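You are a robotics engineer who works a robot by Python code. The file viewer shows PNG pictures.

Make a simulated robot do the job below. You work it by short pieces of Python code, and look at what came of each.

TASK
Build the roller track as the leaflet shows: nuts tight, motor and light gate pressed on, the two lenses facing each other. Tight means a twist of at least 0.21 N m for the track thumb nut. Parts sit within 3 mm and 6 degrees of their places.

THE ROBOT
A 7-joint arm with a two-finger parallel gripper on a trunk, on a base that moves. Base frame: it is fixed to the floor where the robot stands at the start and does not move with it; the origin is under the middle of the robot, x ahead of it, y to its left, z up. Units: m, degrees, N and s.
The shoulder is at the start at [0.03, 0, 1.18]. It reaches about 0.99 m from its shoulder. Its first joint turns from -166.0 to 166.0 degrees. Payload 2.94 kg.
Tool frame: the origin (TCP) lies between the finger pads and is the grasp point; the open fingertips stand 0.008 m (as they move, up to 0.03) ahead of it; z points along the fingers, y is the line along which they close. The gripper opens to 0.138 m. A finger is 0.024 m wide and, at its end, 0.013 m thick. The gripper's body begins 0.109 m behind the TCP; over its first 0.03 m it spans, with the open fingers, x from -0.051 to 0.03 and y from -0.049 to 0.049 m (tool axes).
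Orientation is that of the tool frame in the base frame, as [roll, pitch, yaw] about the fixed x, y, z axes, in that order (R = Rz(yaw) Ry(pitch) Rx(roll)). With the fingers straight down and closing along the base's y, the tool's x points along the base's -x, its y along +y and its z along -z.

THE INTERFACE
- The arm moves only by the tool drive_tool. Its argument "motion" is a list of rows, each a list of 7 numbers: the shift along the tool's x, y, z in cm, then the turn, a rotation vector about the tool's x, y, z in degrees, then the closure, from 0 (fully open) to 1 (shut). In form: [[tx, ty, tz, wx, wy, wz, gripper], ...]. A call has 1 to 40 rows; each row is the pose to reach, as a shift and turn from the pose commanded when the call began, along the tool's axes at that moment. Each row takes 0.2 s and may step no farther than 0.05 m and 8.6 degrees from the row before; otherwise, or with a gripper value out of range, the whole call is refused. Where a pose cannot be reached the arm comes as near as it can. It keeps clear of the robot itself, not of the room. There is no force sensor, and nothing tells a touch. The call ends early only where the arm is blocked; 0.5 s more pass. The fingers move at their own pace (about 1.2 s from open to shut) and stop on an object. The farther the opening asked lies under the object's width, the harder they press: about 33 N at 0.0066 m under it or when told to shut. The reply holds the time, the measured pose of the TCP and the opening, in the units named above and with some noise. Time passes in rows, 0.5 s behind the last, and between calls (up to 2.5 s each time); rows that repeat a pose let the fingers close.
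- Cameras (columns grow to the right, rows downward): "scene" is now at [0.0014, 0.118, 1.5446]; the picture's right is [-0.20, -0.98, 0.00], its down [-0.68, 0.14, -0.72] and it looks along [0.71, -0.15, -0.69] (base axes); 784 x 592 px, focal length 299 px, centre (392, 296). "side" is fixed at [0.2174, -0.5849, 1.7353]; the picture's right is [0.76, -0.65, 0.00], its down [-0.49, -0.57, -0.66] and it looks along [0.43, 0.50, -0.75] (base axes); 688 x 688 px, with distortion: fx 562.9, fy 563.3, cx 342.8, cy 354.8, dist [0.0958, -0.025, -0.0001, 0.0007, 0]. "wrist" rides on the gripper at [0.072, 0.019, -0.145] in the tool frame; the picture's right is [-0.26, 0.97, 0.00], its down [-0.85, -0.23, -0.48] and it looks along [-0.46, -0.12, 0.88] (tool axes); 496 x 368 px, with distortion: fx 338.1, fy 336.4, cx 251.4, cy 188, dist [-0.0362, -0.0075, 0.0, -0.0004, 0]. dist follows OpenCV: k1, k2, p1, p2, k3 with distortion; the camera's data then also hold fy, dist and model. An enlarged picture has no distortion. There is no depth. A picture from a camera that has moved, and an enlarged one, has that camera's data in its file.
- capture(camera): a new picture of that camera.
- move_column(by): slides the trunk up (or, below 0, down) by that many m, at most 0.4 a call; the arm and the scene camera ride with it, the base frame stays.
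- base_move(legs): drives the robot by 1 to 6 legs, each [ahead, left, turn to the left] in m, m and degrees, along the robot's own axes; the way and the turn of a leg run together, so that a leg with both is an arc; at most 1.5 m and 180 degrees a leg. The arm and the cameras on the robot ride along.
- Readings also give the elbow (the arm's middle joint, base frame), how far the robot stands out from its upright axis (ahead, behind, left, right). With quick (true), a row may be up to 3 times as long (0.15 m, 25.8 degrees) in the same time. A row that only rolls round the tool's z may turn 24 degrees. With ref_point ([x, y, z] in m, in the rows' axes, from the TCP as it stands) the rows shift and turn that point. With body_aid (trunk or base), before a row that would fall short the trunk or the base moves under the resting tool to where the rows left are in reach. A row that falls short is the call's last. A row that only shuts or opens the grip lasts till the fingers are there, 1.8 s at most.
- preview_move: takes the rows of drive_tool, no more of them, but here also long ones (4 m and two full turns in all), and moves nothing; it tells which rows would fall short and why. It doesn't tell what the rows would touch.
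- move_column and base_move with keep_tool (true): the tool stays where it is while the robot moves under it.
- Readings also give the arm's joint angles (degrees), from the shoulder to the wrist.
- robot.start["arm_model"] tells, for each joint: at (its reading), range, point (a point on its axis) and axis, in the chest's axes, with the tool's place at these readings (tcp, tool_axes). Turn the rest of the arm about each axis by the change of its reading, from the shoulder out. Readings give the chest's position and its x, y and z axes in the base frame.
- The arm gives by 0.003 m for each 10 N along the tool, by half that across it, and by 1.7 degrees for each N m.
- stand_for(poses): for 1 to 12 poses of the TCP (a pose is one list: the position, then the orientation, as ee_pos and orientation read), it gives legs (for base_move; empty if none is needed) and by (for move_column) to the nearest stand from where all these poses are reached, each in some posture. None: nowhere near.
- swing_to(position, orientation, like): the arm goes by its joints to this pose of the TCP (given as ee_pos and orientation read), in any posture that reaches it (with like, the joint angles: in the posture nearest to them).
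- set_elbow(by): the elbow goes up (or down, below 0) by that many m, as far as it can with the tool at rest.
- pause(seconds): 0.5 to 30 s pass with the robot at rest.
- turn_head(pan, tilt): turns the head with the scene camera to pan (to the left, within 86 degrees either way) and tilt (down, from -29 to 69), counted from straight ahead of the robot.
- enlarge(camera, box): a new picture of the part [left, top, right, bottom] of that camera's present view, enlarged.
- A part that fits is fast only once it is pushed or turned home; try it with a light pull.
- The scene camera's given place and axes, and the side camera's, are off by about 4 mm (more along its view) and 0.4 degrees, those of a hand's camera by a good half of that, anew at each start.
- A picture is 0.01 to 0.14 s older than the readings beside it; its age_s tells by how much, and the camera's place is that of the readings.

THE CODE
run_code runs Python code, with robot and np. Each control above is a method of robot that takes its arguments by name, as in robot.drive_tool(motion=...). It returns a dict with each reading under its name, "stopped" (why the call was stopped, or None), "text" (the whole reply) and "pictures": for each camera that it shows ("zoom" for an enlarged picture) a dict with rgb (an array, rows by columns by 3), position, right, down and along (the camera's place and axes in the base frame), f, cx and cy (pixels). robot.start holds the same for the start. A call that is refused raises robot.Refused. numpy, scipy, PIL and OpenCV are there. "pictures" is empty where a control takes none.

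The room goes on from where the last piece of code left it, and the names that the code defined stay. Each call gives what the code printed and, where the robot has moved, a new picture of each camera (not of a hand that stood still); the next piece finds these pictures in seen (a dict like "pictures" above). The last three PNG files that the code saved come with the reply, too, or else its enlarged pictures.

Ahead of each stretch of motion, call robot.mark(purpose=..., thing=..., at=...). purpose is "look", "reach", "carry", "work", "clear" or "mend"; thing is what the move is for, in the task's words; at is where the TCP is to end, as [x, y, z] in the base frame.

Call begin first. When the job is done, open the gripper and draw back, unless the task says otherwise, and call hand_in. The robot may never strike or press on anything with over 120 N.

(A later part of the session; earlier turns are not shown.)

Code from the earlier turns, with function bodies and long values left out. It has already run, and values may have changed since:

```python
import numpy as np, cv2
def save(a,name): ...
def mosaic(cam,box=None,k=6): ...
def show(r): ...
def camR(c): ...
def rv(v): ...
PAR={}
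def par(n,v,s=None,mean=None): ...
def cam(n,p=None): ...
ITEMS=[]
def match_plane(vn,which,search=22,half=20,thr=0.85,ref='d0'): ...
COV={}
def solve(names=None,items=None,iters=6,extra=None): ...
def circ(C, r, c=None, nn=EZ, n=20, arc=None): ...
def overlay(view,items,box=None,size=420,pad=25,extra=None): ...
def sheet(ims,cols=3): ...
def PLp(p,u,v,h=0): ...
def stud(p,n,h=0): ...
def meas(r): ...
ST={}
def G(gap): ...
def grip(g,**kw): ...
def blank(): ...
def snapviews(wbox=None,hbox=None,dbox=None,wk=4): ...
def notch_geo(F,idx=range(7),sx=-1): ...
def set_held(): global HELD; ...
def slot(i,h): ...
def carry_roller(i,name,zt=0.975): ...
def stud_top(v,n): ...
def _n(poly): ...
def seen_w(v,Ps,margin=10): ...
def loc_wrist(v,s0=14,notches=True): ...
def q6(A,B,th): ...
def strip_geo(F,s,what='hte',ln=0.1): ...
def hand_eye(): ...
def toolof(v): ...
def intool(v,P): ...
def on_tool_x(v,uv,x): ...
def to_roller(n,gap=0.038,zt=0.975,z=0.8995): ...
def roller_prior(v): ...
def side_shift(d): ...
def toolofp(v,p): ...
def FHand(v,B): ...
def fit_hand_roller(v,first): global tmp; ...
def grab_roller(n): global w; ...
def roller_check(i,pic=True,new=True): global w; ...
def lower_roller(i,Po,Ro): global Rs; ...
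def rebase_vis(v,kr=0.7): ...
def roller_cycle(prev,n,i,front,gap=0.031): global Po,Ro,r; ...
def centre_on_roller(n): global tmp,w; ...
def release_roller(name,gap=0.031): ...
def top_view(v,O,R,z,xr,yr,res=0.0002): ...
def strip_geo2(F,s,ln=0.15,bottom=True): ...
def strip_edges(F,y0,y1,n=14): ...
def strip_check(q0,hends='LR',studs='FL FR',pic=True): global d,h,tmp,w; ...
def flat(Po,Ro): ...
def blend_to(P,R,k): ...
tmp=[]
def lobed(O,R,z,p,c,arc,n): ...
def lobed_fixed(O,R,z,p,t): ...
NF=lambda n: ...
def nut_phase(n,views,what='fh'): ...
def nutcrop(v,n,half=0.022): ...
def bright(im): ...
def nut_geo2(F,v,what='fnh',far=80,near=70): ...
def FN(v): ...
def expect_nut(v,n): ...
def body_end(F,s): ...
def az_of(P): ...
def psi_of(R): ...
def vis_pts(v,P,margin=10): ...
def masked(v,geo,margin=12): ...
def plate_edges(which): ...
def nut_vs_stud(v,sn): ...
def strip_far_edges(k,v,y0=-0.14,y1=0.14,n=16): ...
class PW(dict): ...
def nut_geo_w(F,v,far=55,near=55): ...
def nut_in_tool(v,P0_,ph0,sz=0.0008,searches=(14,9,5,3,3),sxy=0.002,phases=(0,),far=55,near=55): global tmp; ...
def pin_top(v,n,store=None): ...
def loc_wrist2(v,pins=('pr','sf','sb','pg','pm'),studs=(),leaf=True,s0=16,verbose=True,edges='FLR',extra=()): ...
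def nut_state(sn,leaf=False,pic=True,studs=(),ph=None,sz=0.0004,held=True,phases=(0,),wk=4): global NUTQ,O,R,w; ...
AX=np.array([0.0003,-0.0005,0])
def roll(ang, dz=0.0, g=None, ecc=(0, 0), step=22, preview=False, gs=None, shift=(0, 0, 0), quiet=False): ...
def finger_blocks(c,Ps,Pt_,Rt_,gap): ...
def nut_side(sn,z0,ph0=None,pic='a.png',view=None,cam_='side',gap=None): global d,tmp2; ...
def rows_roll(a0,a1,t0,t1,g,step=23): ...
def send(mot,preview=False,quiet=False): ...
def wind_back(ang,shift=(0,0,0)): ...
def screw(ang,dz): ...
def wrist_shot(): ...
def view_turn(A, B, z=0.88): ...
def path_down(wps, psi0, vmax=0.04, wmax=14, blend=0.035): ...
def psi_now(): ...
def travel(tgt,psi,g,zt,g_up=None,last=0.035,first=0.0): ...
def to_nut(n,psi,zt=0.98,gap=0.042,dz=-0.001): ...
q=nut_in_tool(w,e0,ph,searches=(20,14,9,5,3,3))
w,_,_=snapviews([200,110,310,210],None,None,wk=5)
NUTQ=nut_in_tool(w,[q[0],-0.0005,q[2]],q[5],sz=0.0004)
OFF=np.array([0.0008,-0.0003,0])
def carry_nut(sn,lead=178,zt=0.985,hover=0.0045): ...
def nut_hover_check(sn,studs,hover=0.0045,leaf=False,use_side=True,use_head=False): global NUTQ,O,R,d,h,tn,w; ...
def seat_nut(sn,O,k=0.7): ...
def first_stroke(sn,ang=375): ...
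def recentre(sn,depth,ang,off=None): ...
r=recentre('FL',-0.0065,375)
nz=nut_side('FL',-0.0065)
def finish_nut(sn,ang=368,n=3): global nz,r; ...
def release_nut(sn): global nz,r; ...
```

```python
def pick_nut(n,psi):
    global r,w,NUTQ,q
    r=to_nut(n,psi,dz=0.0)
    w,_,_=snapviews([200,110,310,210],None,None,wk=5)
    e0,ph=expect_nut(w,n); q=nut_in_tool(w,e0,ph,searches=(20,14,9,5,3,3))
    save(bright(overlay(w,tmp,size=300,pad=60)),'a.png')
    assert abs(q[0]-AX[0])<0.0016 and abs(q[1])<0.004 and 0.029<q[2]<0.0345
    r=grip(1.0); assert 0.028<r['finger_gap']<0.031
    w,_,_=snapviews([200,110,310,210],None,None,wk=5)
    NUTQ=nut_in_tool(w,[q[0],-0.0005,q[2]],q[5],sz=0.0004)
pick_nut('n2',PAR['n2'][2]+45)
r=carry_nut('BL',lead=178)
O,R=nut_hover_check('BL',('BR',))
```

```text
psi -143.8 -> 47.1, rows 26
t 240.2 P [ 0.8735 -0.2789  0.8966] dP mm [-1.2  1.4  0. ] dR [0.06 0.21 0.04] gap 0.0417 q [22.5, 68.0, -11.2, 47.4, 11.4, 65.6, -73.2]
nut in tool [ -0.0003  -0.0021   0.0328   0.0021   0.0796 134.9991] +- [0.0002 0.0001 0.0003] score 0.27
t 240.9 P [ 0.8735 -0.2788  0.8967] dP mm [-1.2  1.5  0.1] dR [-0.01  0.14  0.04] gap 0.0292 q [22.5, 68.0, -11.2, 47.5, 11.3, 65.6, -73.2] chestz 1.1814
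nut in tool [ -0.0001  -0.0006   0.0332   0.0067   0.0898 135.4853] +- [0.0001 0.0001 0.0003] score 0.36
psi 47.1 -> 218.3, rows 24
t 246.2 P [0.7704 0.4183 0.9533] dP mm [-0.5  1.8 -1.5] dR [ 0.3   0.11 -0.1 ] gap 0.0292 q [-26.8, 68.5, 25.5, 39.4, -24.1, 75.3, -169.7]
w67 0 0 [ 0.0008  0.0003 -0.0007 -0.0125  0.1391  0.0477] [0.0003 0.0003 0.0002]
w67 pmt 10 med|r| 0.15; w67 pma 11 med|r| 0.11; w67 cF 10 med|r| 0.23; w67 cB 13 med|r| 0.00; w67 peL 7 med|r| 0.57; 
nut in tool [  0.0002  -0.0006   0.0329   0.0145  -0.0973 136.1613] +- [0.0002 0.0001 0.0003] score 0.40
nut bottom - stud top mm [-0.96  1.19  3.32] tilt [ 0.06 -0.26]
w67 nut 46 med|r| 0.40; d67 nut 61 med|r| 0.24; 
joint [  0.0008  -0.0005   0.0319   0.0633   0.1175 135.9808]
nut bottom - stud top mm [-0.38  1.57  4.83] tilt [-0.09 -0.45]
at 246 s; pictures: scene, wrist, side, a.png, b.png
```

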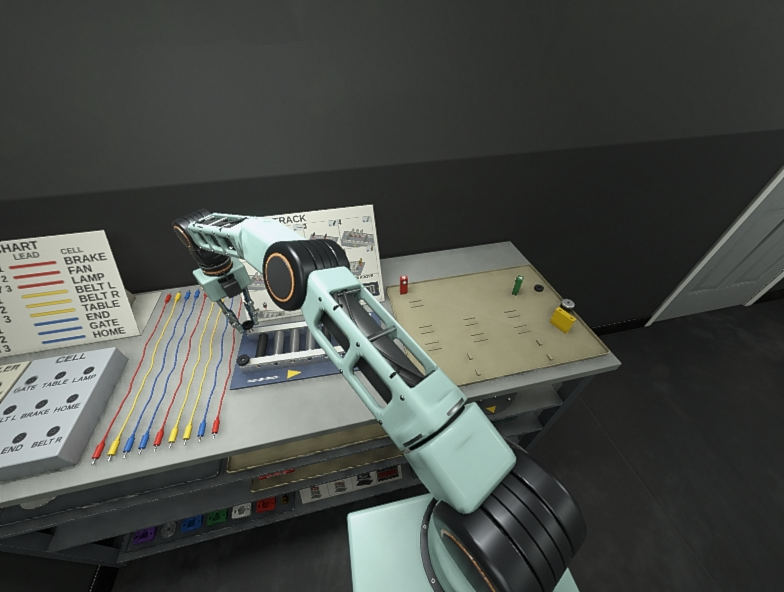

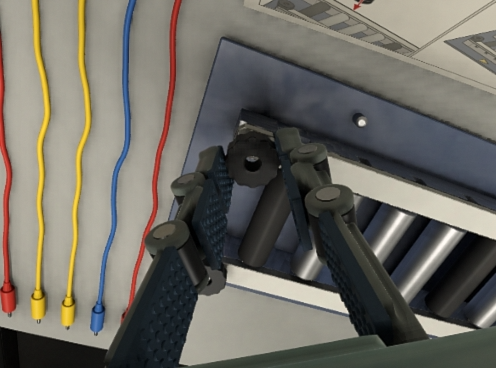

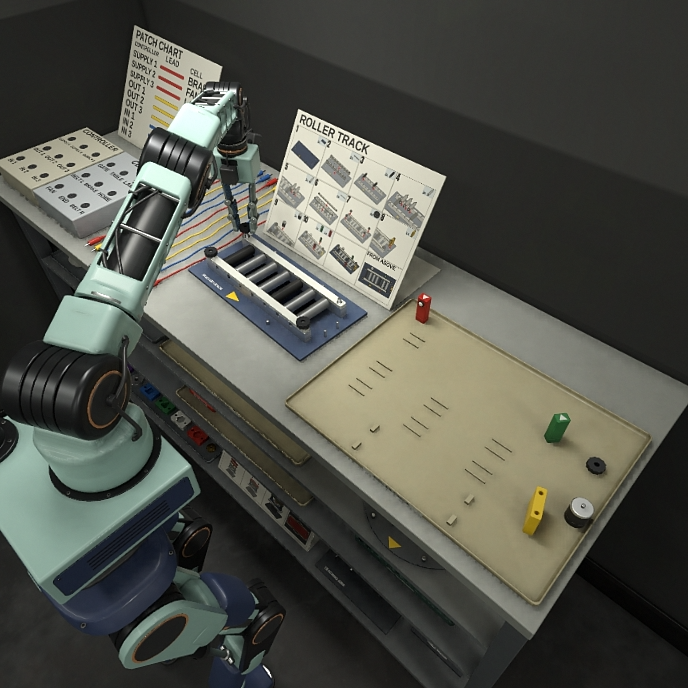

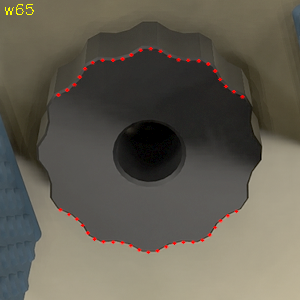

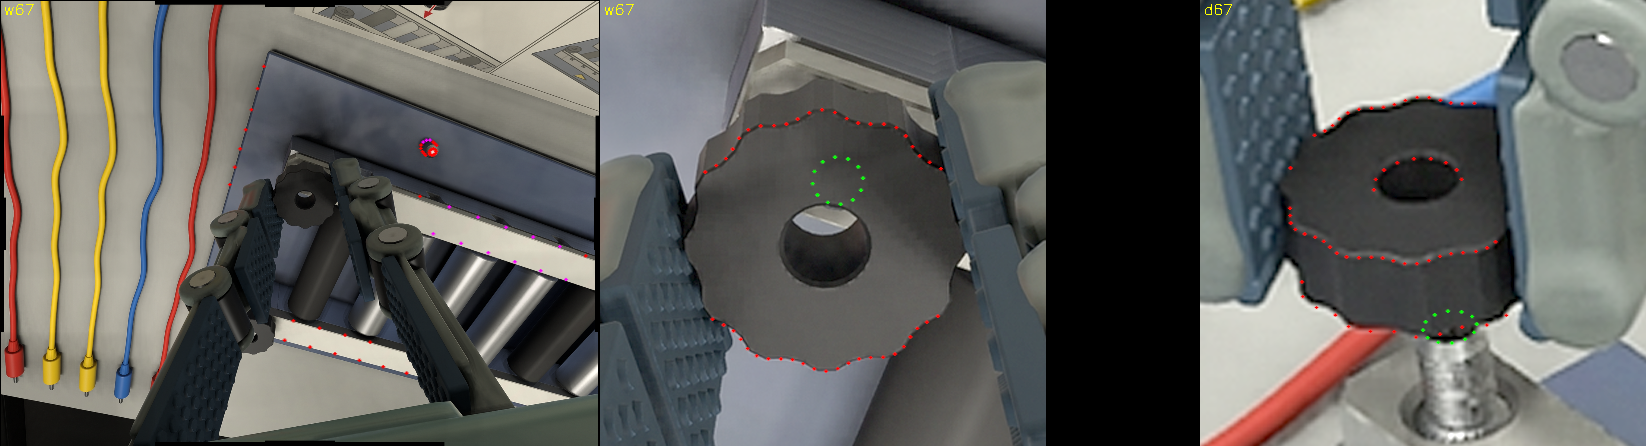

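```python
for k in('cF','cB'):
    P_=PLp(PAR,(-1 if k=='cF' else 1)*PAR['st'][0],0,0.029); par(k,np.r_[P_,0,0,PAR['pl'][2]],[.0004,.0004,.0002,.02,.02,.15])
O,R=nut_hover_check('BL',('BR',),leaf=True,use_head=True)
save(sheet([bright(overlay(it['view'],[it],box=nutcrop(it['view'],O+[0,0,0.004],0.024),size=400,extra=circ(stud(PAR,'BL',0.046),0.0029,n=12)[0])) for it in tn],3),'b.png')
```

```text
w68 1 0 [ 0.0009  0.0003 -0.0005 -0.0102  0.1334  0.0127] [0.0003 0.0003 0.0002]
w68 pmt 10 med|r| 0.38; w68 pma 11 med|r| 0.17; w68 cF 10 med|r| 0.46; w68 cB 13 med|r| 1.61; w68 peL 7 med|r| 0.94; 
nut in tool [  0.0008  -0.0004   0.0318   0.014   -0.0456 135.6819] +- [0.0002 0.0001 0.0003] score 0.29
nut bottom - stud top mm [-0.43  1.3   4.18] tilt [ 0.02 -0.31]
w68 nut 46 med|r| 0.43; d68 nut 62 med|r| 0.25; h68 nut 72 med|r| 0.27; 
joint [  0.001   -0.0005   0.0315   0.1123   0.0879 135.5932]
nut bottom - stud top mm [-0.34  1.63  4.79] tilt [-0.07 -0.44]
at 246 s; pictures: b.png
```

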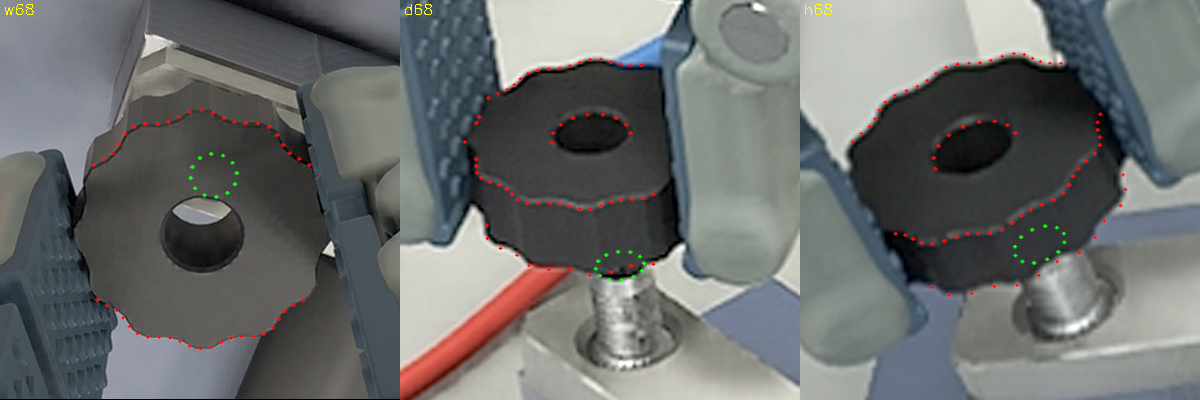

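```python
r=seat_nut('BL',O,k=0.75)
nz=nut_side('BL',-0.005)
for a in(355,360,365,370): print(a,roll(a,0.001,preview=True)[:150])
```

```text
t 247.4 P [0.7704 0.4162 0.9435] dP mm [-0.7  0.9 -0.5] dR [-0.33  0.25 -0.1 ] gap 0.0292 q [-26.9, 69.6, 25.2, 38.8, -24.4, 75.2, -169.9]
BL nut depth mm -5.12 phase 24.1 score 0.41 n 64
355 every row is in reach
360 every row is in reach
365 every row is in reach
370 every row is in reach
at 247 s; pictures: scene, wrist, side, a.png
```

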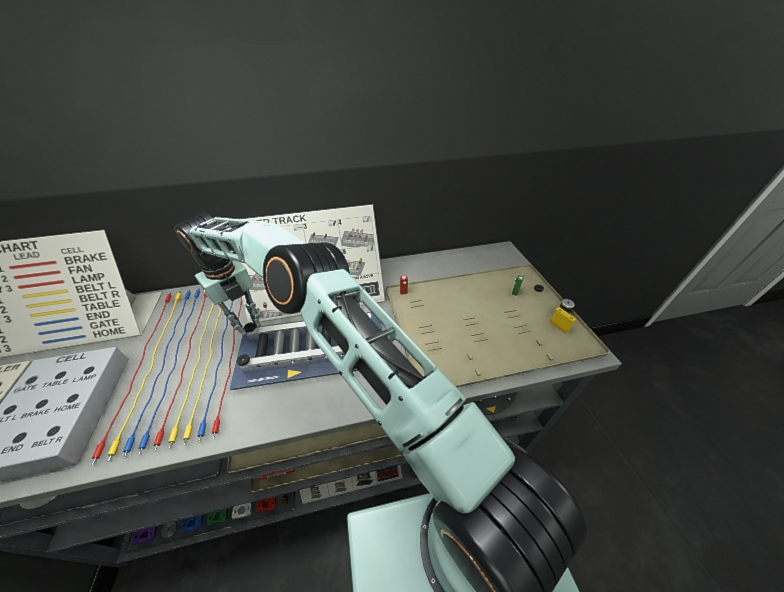

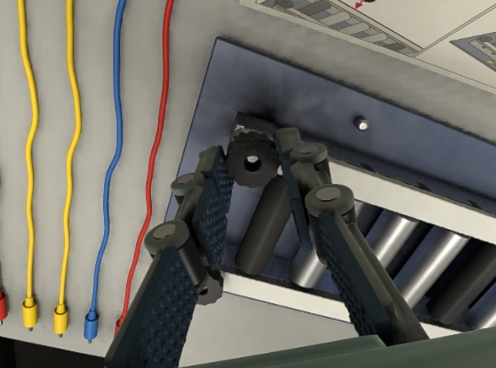

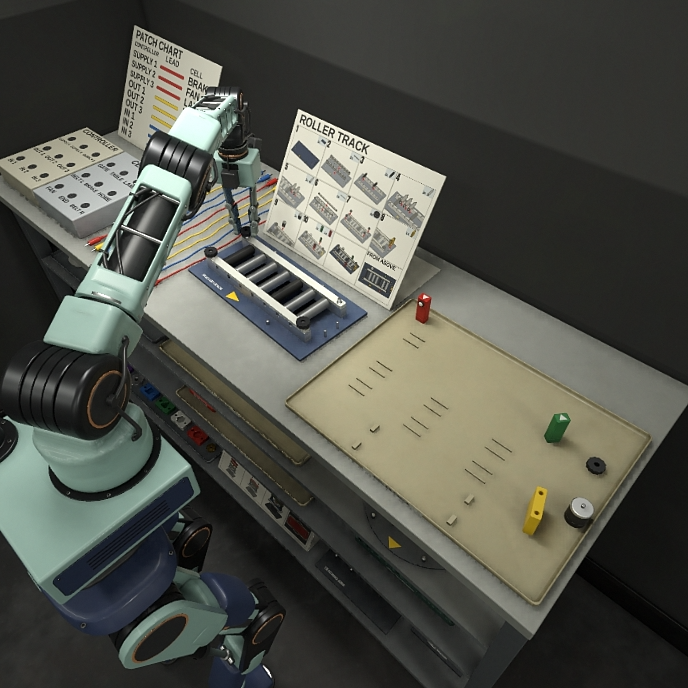

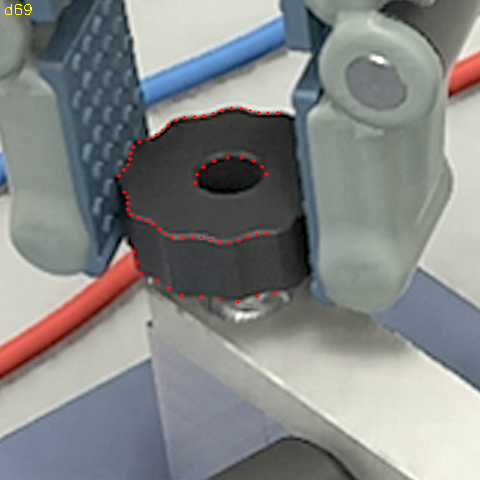

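```python
r=first_stroke('BL',330); assert not r['stopped']
r=recentre('BL',-0.0063,300,off=np.array([0.0,0.0005,0])); assert not r['stopped']
nz=nut_side('BL',-0.0063,pic=None)
assert -0.0070<nz[0]<-0.0058
finish_nut('BL',300,4)
```

```text
t 251.2 P [0.7712 0.4148 0.9434] dP mm [-0.2 -0.3  0.3] dR [ 0.04  0.09 -0.3 ] gap 0.0292 q [-43.2, 69.4, -25.5, 39.8, 24.9, 74.4, 143.8]
t 255.0 P [0.771  0.4167 0.9424] dP mm [-0.3  1.2  0.1] dR [-0.21  0.07  0.2 ] gap 0.0397 q [-28.1, 69.2, 21.1, 39.2, -20.7, 74.0, -141.4]
BL nut depth mm -6.40 phase 23.9 score 0.37 n 47
t 259.1 P [0.7701 0.4171 0.9389] dP mm [-1.2  1.6 -2.3] dR [-0.06  0.13 -0.4 ] gap 0.029 q [-42.7, 69.6, -24.3, 38.6, 23.6, 75.0, 144.7]
t 263.1 P [0.7715 0.4165 0.9401] dP mm [ 0.2  1.  -1.1] dR [-0.17 -0.23 -0.3 ] gap 0.0399 q [-28.3, 69.0, 20.4, 39.4, -20.1, 73.8, -141.0]
BL nut depth mm -7.29 phase 25.5 score 0.39 n 47
t 267.1 P [0.7723 0.4171 0.9396] dP mm [ 1.   1.6 -0.6] dR [ 0.   0.  -0.2] gap 0.0294 q [-42.4, 69.4, -23.0, 39.3, 22.4, 74.1, 144.6]
t 271.2 P [0.7722 0.4164 0.9406] dP mm [0.9 0.9 0.4] dR [-0.08 -0.11  0.2 ] gap 0.0404 q [-28.0, 68.9, 21.1, 39.6, -20.6, 73.9, -141.2]
BL nut depth mm -8.41 phase 24.8 score 0.30 n 50
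t 275.4 P [0.7717 0.4172 0.9389] dP mm [ 0.4  1.7 -0.2] dR [0.26 0.11 0.  ] gap 0.029 q [-43.3, 70.1, -26.1, 39.3, 25.8, 74.3, 143.5]
t 279.5 P [0.7718 0.4146 0.9368] dP mm [ 0.5 -0.9 -2.3] dR [-0.01  0.1   0.  ] gap 0.04 q [-28.2, 69.4, 20.7, 39.4, -20.2, 73.7, -141.2]
BL nut depth mm -9.45 phase 24.4 score 0.32 n 50
t 283.5 P [0.7712 0.4154 0.9362] dP mm [-0.1 -0.1 -2.2] dR [-0.26  0.43  0.5 ] gap 0.0301 q [-43.0, 70.4, -25.7, 38.6, 25.2, 74.9, 143.3]
BL nut depth mm -10.12 phase 16.4 score 0.29 n 77
phase if it had turned freely: 24.4
at 283 s; pictures: scene, wrist, side, a.png
```

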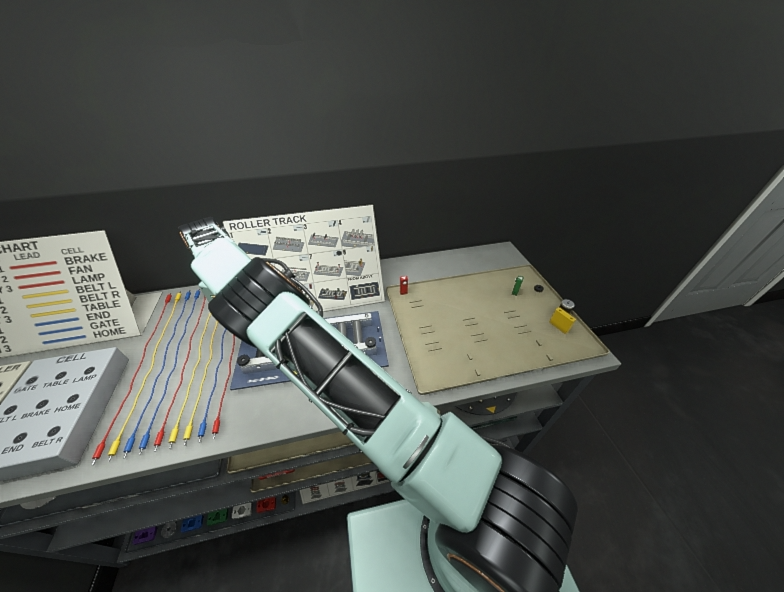

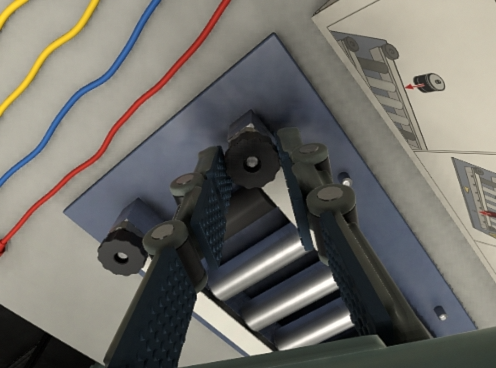

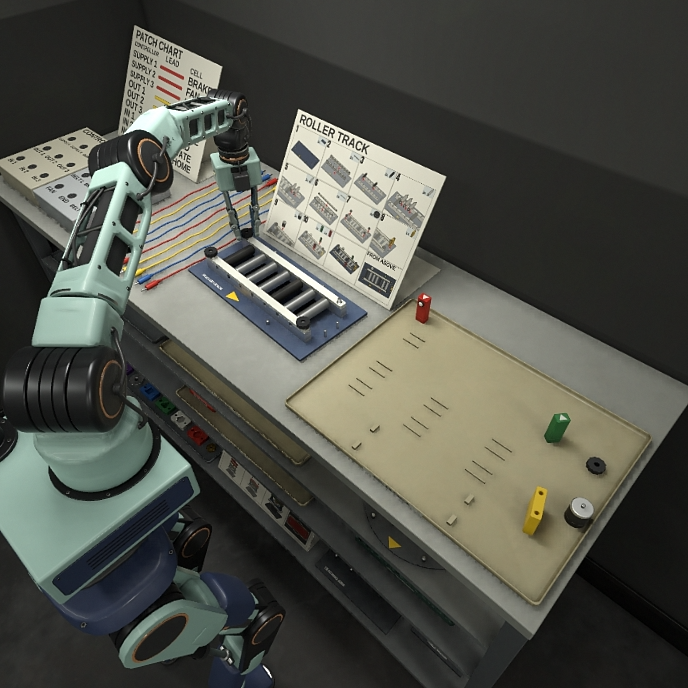

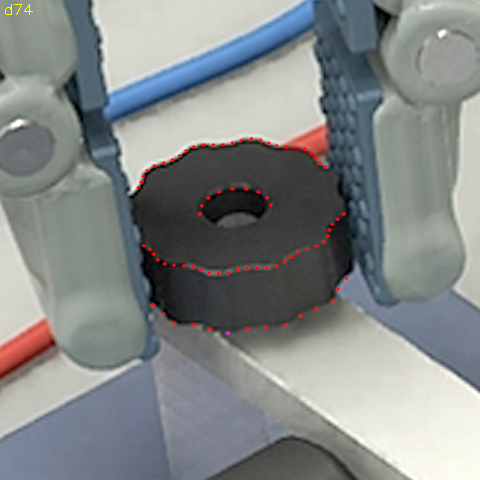

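```python
tq=release_nut('BL')
```

```text
t 284.1 P [0.7721 0.4161 0.9383] dP mm [ 0.8  0.6 -0.1] dR [-0.35 -0.07 -0.3 ] gap 0.0415 q [-43.3, 70.2, -26.0, 39.0, 25.1, 74.4, 143.9] chestz 1.182
spring-back (np.float64(-1.943666521953231), 47, 67) -> 1.14 N m [-0.3 -0.2 -0.3  0.4 -0.1 -0.5  0.6]
BL nut depth mm -10.16 phase 15.5 score 0.39 n 94
at 284 s; pictures: scene, wrist, side, a.png
```

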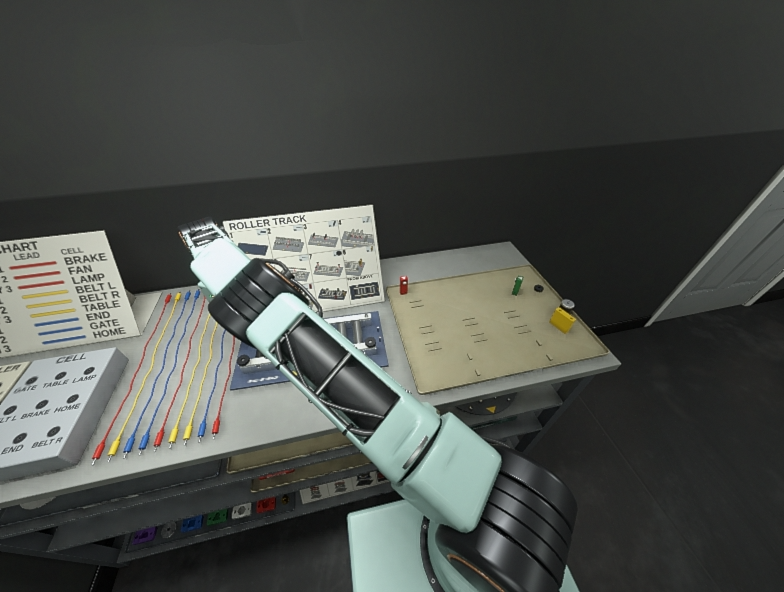

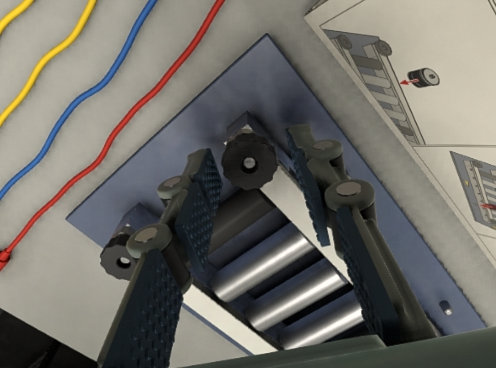

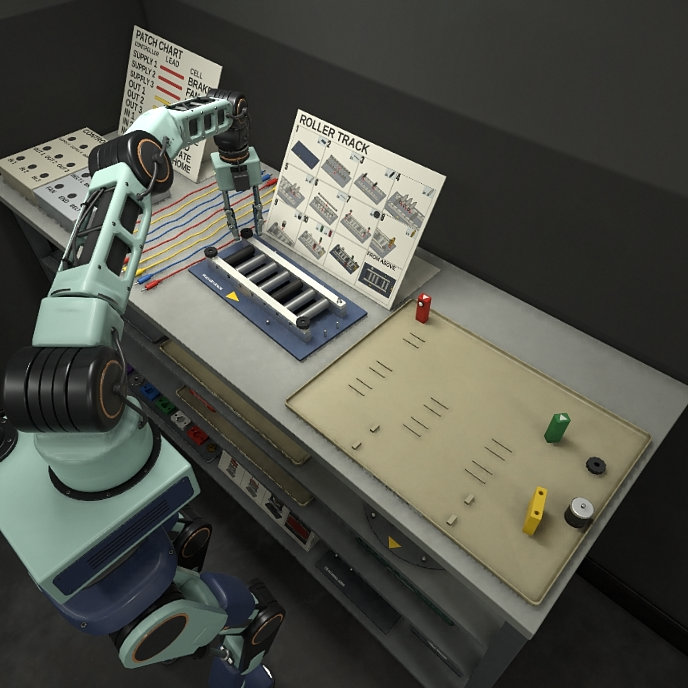

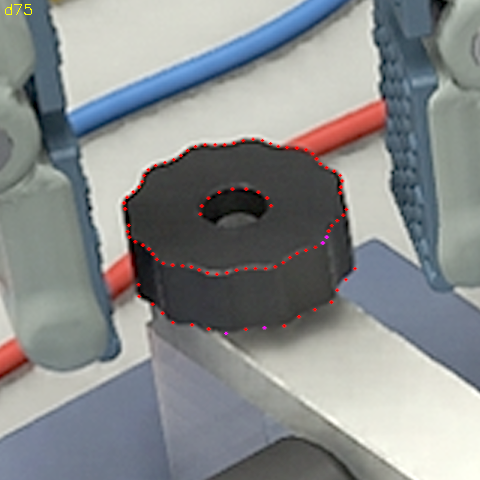

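```python
def loc_head(box=[135,195,420,420]):
    _,h_,_=snapviews(None,box,None)
    a=match_plane(h_,'leaf',search=14); b=match_plane(h_,'plate',search=14,half=16)
    mine=[it for it in ITEMS if it['view']==h_]
    if mine: solve(['v_'+h_],mine)
    print(h_,a,b,PAR['v_'+h_],COV.get('v_'+h_)); return h_
def base2(legs,box=[135,195,420,420]):
    ha=loc_head(box); r0=ST['last']; r=show(robot.base_move(legs=legs))
    if r['stopped']: print(r['text'])
    ST['last']=r; hb=loc_head(box); ca,cb=cam(ha),cam(hb)
    D=camR(cb)@camR(ca).T; dy=np.degrees(np.arctan2(D[1,0]-D[0,1],D[0,0]+D[1,1])); D=rv([0,0,dy])
    P_v=cb['position']+D@(ST['P']-ca['position']); P_v[2]=ST['P'][2]
    P_r=meas(r)[0]-(meas(r0)[0]-ST['P']); print('turn %.3f'%dy,'by head',P_v,'by reading',P_r)
    ST['P']=np.r_[(0.7*P_v+0.3*P_r)[:2],ST['P'][2]]; ST['R']=D@ST['R']; return r
robot.mark(purpose='reach',thing='thumb nut',at=[0.878,-0.478,0.897])
p0=psi_now(); print(p0)
r=send(path_down([(np.r_[ST['P'][:2],0.985],p0+10,ST['g']),([0.80,-0.10,0.99],p0+145,G(0.042))],p0,wmax=8.3))
r=base2([[0.0,-0.18,0.0]]); blank()
```

```text
-111.70172819323403
t 288.6 P [ 0.8012 -0.0995  0.9894] dP mm [ 1.2  0.5 -0.6] dR [-0.16  0.25  0.  ] gap 0.0415 q [13.4, 39.6, 1.6, 85.9, -1.5, 54.6, -39.2]
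h76 90 7 [-0.0003  0.0001 -0.0001 -0.0026 -0.0086 -0.0149] [0.0004 0.0005 0.0002 0.0316 0.0282 0.0151]
t 290.6 stop None P [ 0.8174 -0.2747  0.9894] o [-180.0, -0.3, -146.8] gap 0.0415 
 q [13.3, 39.6, 1.5, 86.0, -1.4, 54.5, -39.2] base [0.2291, -0.208, 5.3] chest [0.2309, -0.2098, 1.1813]
h77 90 7 [-0.0008 -0.     -0.0002 -0.0048 -0.0314 -0.0045] [0.0004 0.0005 0.0003 0.028  0.027  0.0158]
turn -0.005 by head [ 0.8166 -0.2753  0.99  ] by reading [ 0.8162 -0.2752  0.99  ]
at 291 s; pictures: scene, wrist, side, z.png
```

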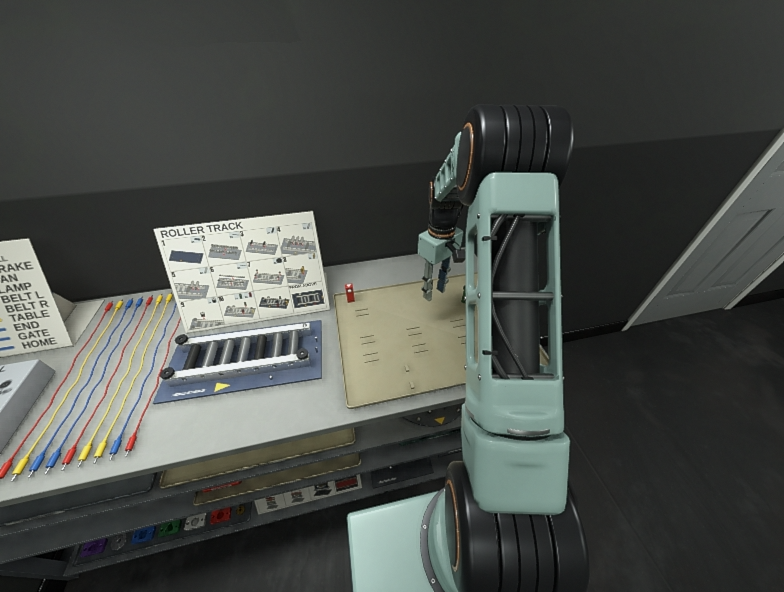

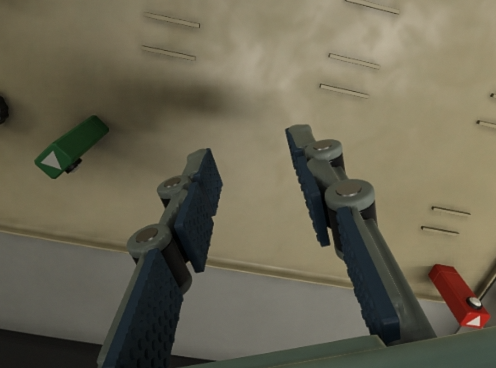

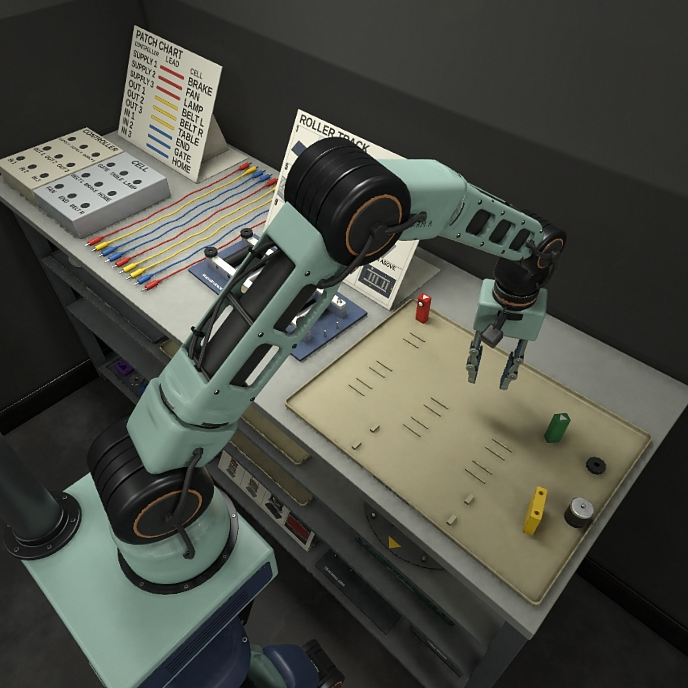

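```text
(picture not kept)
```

```python
wG,_,_=snapviews([0,90,496,340],None,None,wk=4)
def to_nut(n,psi,zt=0.992,gap=0.042,dz=-0.001):
    tgt=np.r_[PAR[n][:2],PAR['zt'][0]+0.004+0.0272+dz]-[0.0008,-0.0003,0]
    robot.mark(purpose='reach',thing='thumb nut',at=[float(x) for x in tgt])
    return travel(tgt,psi,G(gap),zt)
pick_nut('n3',PAR['n3'][2]+75)
r=carry_nut('BR',lead=178,zt=0.995)
O,R=nut_hover_check('BR',(),leaf=True,use_head=True)
save(sheet([bright(overlay(it['view'],[it],box=nutcrop(it['view'],O+[0,0,0.004],0.024),size=400,extra=circ(stud(PAR,'BR',0.046),0.0029,n=12)[0])) for it in tn],3),'b.png')
```

```text
psi 33.3 -> 91.4, rows 10
t 293.5 P [ 0.878  -0.4783  0.8959] dP mm [ 0.8 -0.7 -0.7] dR [-0.1  -0.   -0.34] gap 0.0415 q [34.3, 67.3, 12.2, 49.4, -12.5, 64.2, -109.8]
nut in tool [ -0.001   -0.0004   0.0317  -0.017    0.0682 104.9841] +- [0.0002 0.0001 0.0003] score 0.28
t 294.3 P [ 0.878  -0.4783  0.8959] dP mm [ 0.8 -0.7 -0.7] dR [-0.1  -0.   -0.34] gap 0.029 q [34.3, 67.3, 12.2, 49.4, -12.5, 64.2, -109.8] chestz 1.181
nut in tool [ -0.0016  -0.0006   0.032   -0.0107   0.079  104.9695] +- [0.0001 0.0001 0.0003] score 0.31
psi 91.4 -> 207.7, rows 21
t 299.0 P [0.7909 0.0976 0.9513] dP mm [-1.  -0.3 -2.3] dR [-0.18 -0.09 -0.33] gap 0.029 q [-3.7, 55.9, 37.1, 72.8, -34.5, 62.5, -157.7]
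w81 0 0 [-0.0009 -0.0006 -0.0001  0.08   -0.0644  0.0346] [0.0003 0.0003 0.0001]
w81 sft 10 med|r| 0.71; w81 sfa 15 med|r| 0.51; w81 pgt 10 med|r| 0.42; w81 pga 11 med|r| 0.22; w81 cF 10 med|r| 1.97; w81 cB 13 med|r| 2.54; w81 peR 9 med|r| 0.39; 
nut in tool [ -0.0017  -0.0006   0.0322   0.0066   0.0533 105.0002] +- [0.0002 0.0001 0.0003] score 0.23
nut bottom - stud top mm [-0.42  0.08  1.48] tilt [-0.17  0.21]
w81 nut 46 med|r| 0.73; d81 nut 61 med|r| 0.24; h81 nut 71 med|r| 0.28; 
joint [ -0.001   -0.0005   0.0309  -0.0425   0.2491 104.9726]
nut bottom - stud top mm [0.32 0.33 3.07] tilt [-0.36  0.21]
at 299 s; pictures: scene, wrist, side, a.png, b.png
```

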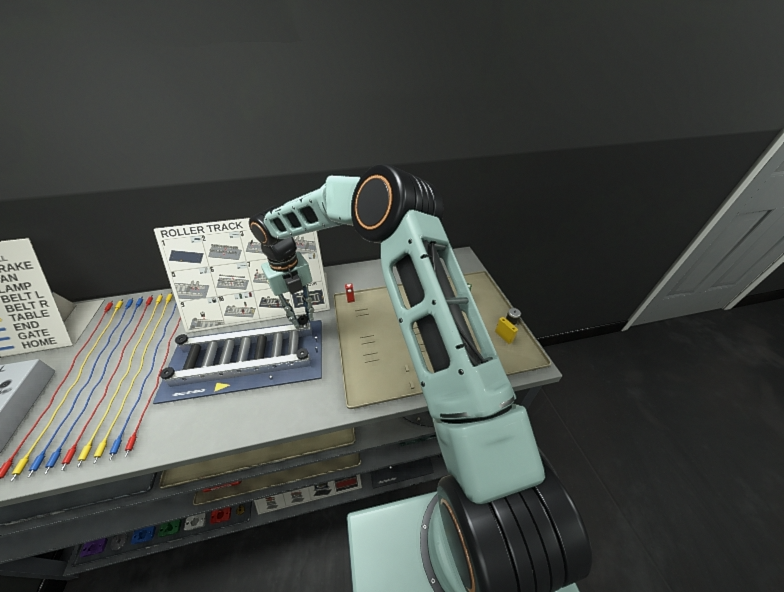

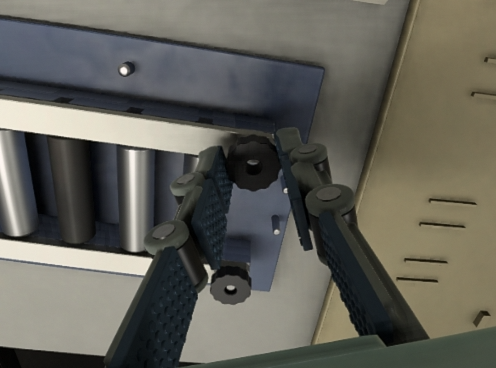

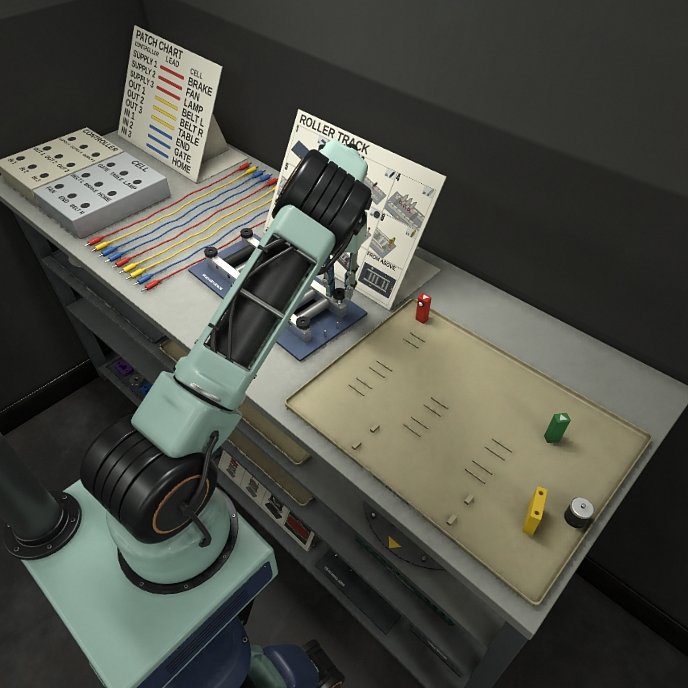

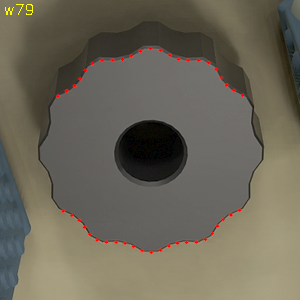

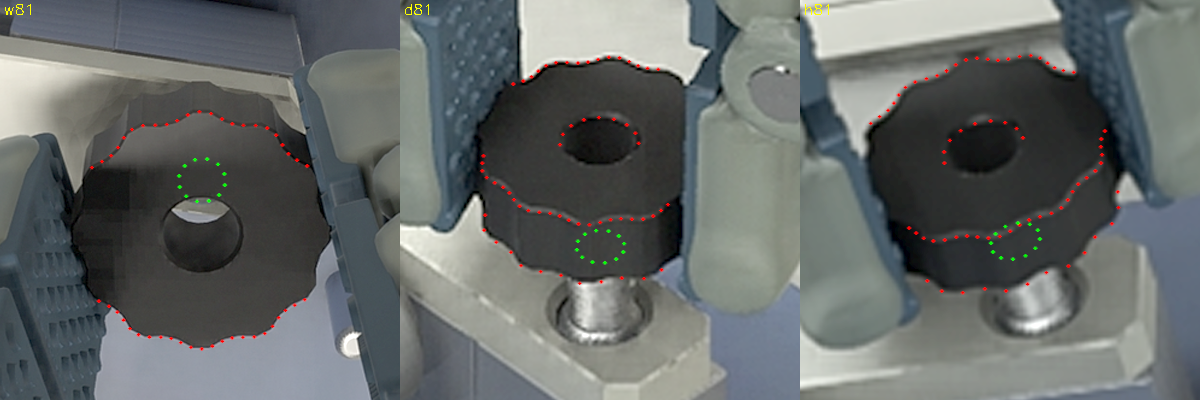

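```python
r=seat_nut('BR',O,k=0.5)
nz=nut_side('BR',-0.005)
assert -0.0058<nz[0]<-0.0045
print(roll(372,0.001,preview=True)[:120])
r=first_stroke('BR',372); assert not r['stopped']
r=recentre('BR',-0.0065,374,off=np.array([0.0,-0.0002,0])); assert not r['stopped']
nz=nut_side('BR',-0.0065)
```

```text
t 300.2 P [0.7924 0.0984 0.9461] dP mm [0.6 0.6 1.5] dR [-0.18 -0.09 -0.33] gap 0.029 q [-3.9, 56.5, 36.9, 72.4, -34.7, 62.2, -157.6]
BR nut depth mm -7.42 phase 18.8 score 0.68 n 67
Traceback (most recent call last):
  File "code109", line 4, in <module>
    assert -0.0058<nz[0]<-0.0045
           ^^^^^^^^^^^^^^^^^^^^^
AssertionError
at 300 s; pictures: scene, wrist, side, a.png
```

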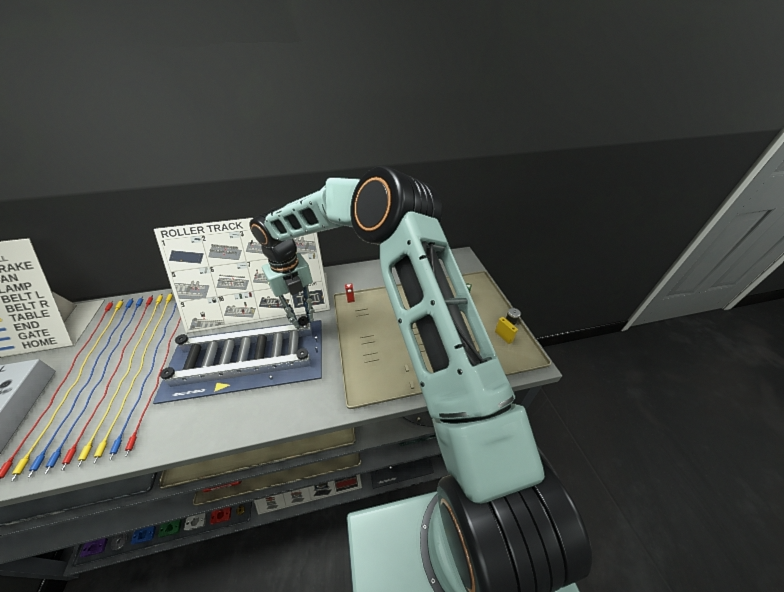

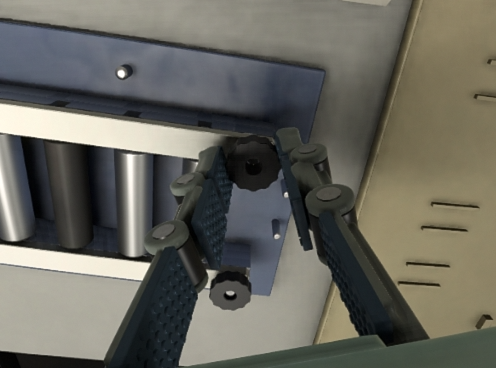

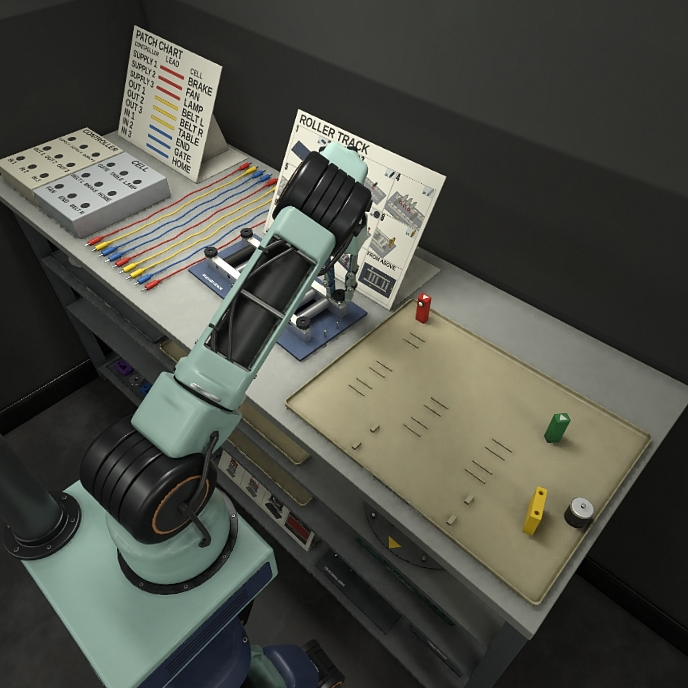

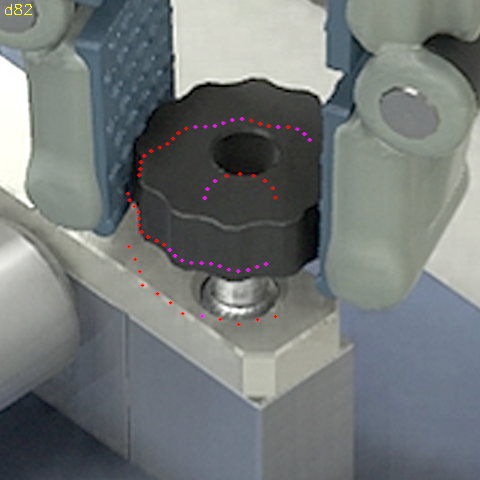

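```python
O,R=nut_hover_check('BR',(),leaf=True,use_head=True)
print('tool-cmd',np.round((toolof(w)[0]+ST['R']@AX-ST['P'])*1000,1))
save(sheet([bright(overlay(it['view'],[it],box=nutcrop(it['view'],O+[0,0,0.004],0.024),size=400,extra=circ(stud(PAR,'BR',0.046),0.0029,n=12)[0])) for it in tn],3),'b.png')
```

```text
w83 0 0 [-0.001  -0.0003 -0.0012  0.0402 -0.0232 -0.0164] [0.0003 0.0003 0.0001]
w83 sft 10 med|r| 0.73; w83 sfa 15 med|r| 0.53; w83 pgt 10 med|r| 0.65; w83 pga 11 med|r| 0.08; w83 cF 10 med|r| 2.38; w83 cB 13 med|r| 2.35; w83 peR 10 med|r| 0.12; 
nut in tool [ -0.0013  -0.0005   0.0315  -0.0259   0.1701 105.0148] +- [0.0002 0.0001 0.0003] score 0.32
nut bottom - stud top mm [ 0.83  0.05 -2.31] tilt [-0.23  0.09]
w83 nut 46 med|r| 0.79; d83 nut 63 med|r| 0.20; h83 nut 72 med|r| 0.27; 
joint [ -0.0008  -0.0005   0.0306  -0.0229   0.2936 104.9777]
nut bottom - stud top mm [ 1.3   0.35 -1.18] tilt [-0.36  0.1 ]
tool-cmd [1.5 0.  1.9]
at 300 s; pictures: b.png
```

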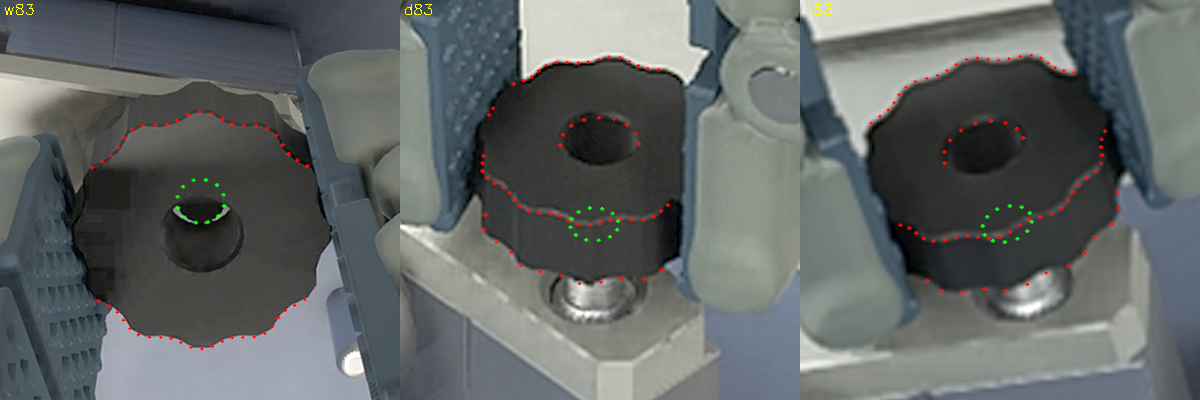

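```python
robot.mark(purpose='mend',thing='thumb nut',at=[float(x) for x in stud(PAR,'BR',0.046-0.005+0.031)])
sh_=np.array([-0.0015,-0.0004,0]); T_=lambda v_:list(ST['R'].T@np.array(v_)*100)+[0,0,0,1]
r=send([T_(sh_*0.5+[0,0,0.002]),T_(sh_+[0,0,0.003]),T_(sh_+[0,0,0.002]),T_(sh_+[0,0,0.0005]),T_(sh_+[0,0,-0.0003])])
nz=nut_side('BR',-0.005)
```

```text
t 301.3 P [0.7918 0.0978 0.9434] dP mm [ 1.5  0.4 -0.9] dR [-0.18 -0.09 -0.33] gap 0.029 q [-3.9, 56.5, 36.8, 73.1, -34.9, 61.6, -157.4]
BR nut depth mm -5.00 phase 13.7 score 0.43 n 65
at 301 s; pictures: scene, wrist, side, a.png
```

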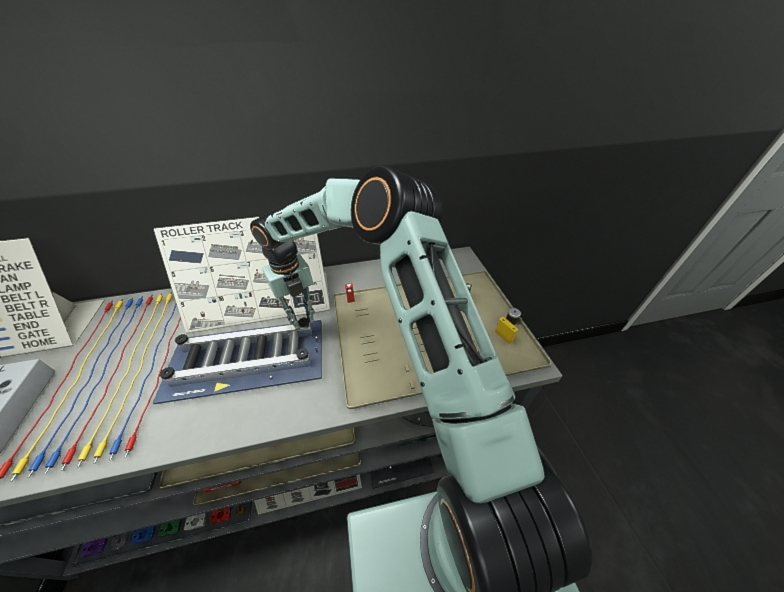

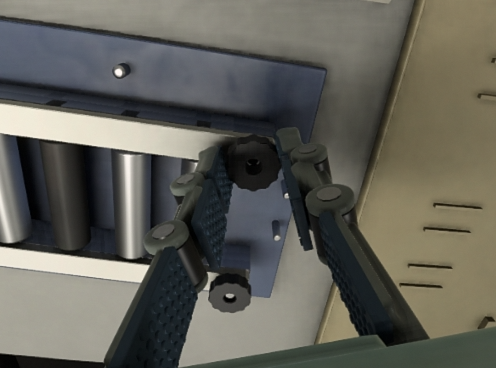

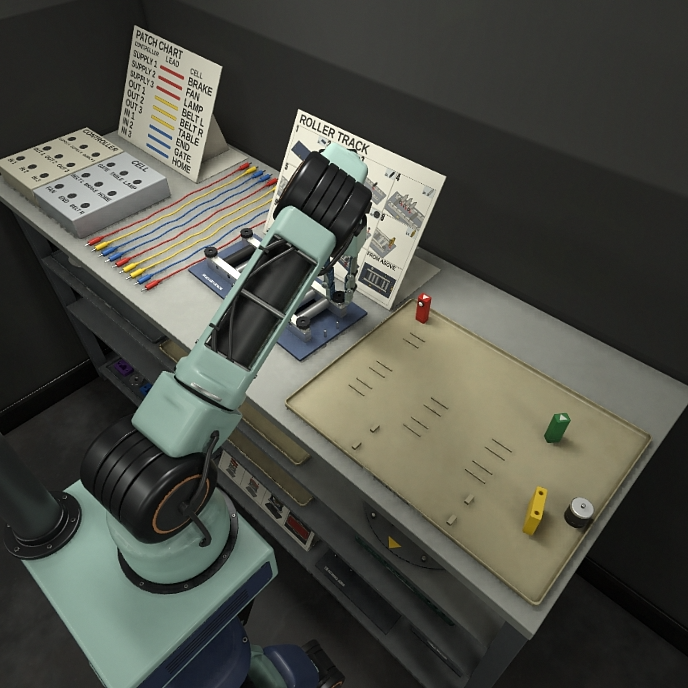

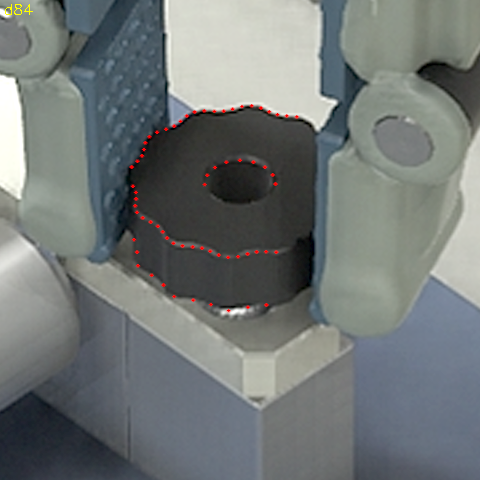

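```python
pv=roll(372,0.001,preview=True); print(pv[:120]); assert pv.startswith('every')
robot.mark(purpose='work',thing='thumb nut',at=[float(x) for x in stud(PAR,'BR',0.046-0.0102+0.0315)])
r=roll(372,0.0014,ecc=(NUTQ[:3]-AX)[:2],step=23); assert not r['stopped']
r=recentre('BR',-0.0065,376,off=np.array([0.0008,0.0001,-0.0005])); assert not r['stopped']
nz=nut_side('BR',-0.0065)
```

```text
every row is in reach
t 305.3 P [0.7913 0.0977 0.9427] dP mm [ 0.9  0.5 -0.2] dR [-0.08  0.29  0.17] gap 0.029 q [-47.1, 58.2, -41.3, 72.7, 38.8, 63.3, 171.7]
t 309.8 P [0.7905 0.0959 0.9411] dP mm [ 0.3 -0.8 -1.5] dR [-0.25 -0.16  0.47] gap 0.0405 q [-3.0, 57.0, 38.3, 73.4, -36.5, 61.8, -161.2]
BR nut depth mm -6.28 phase 1.7 score 0.35 n 92
at 310 s; pictures: scene, wrist, side, a.png
```

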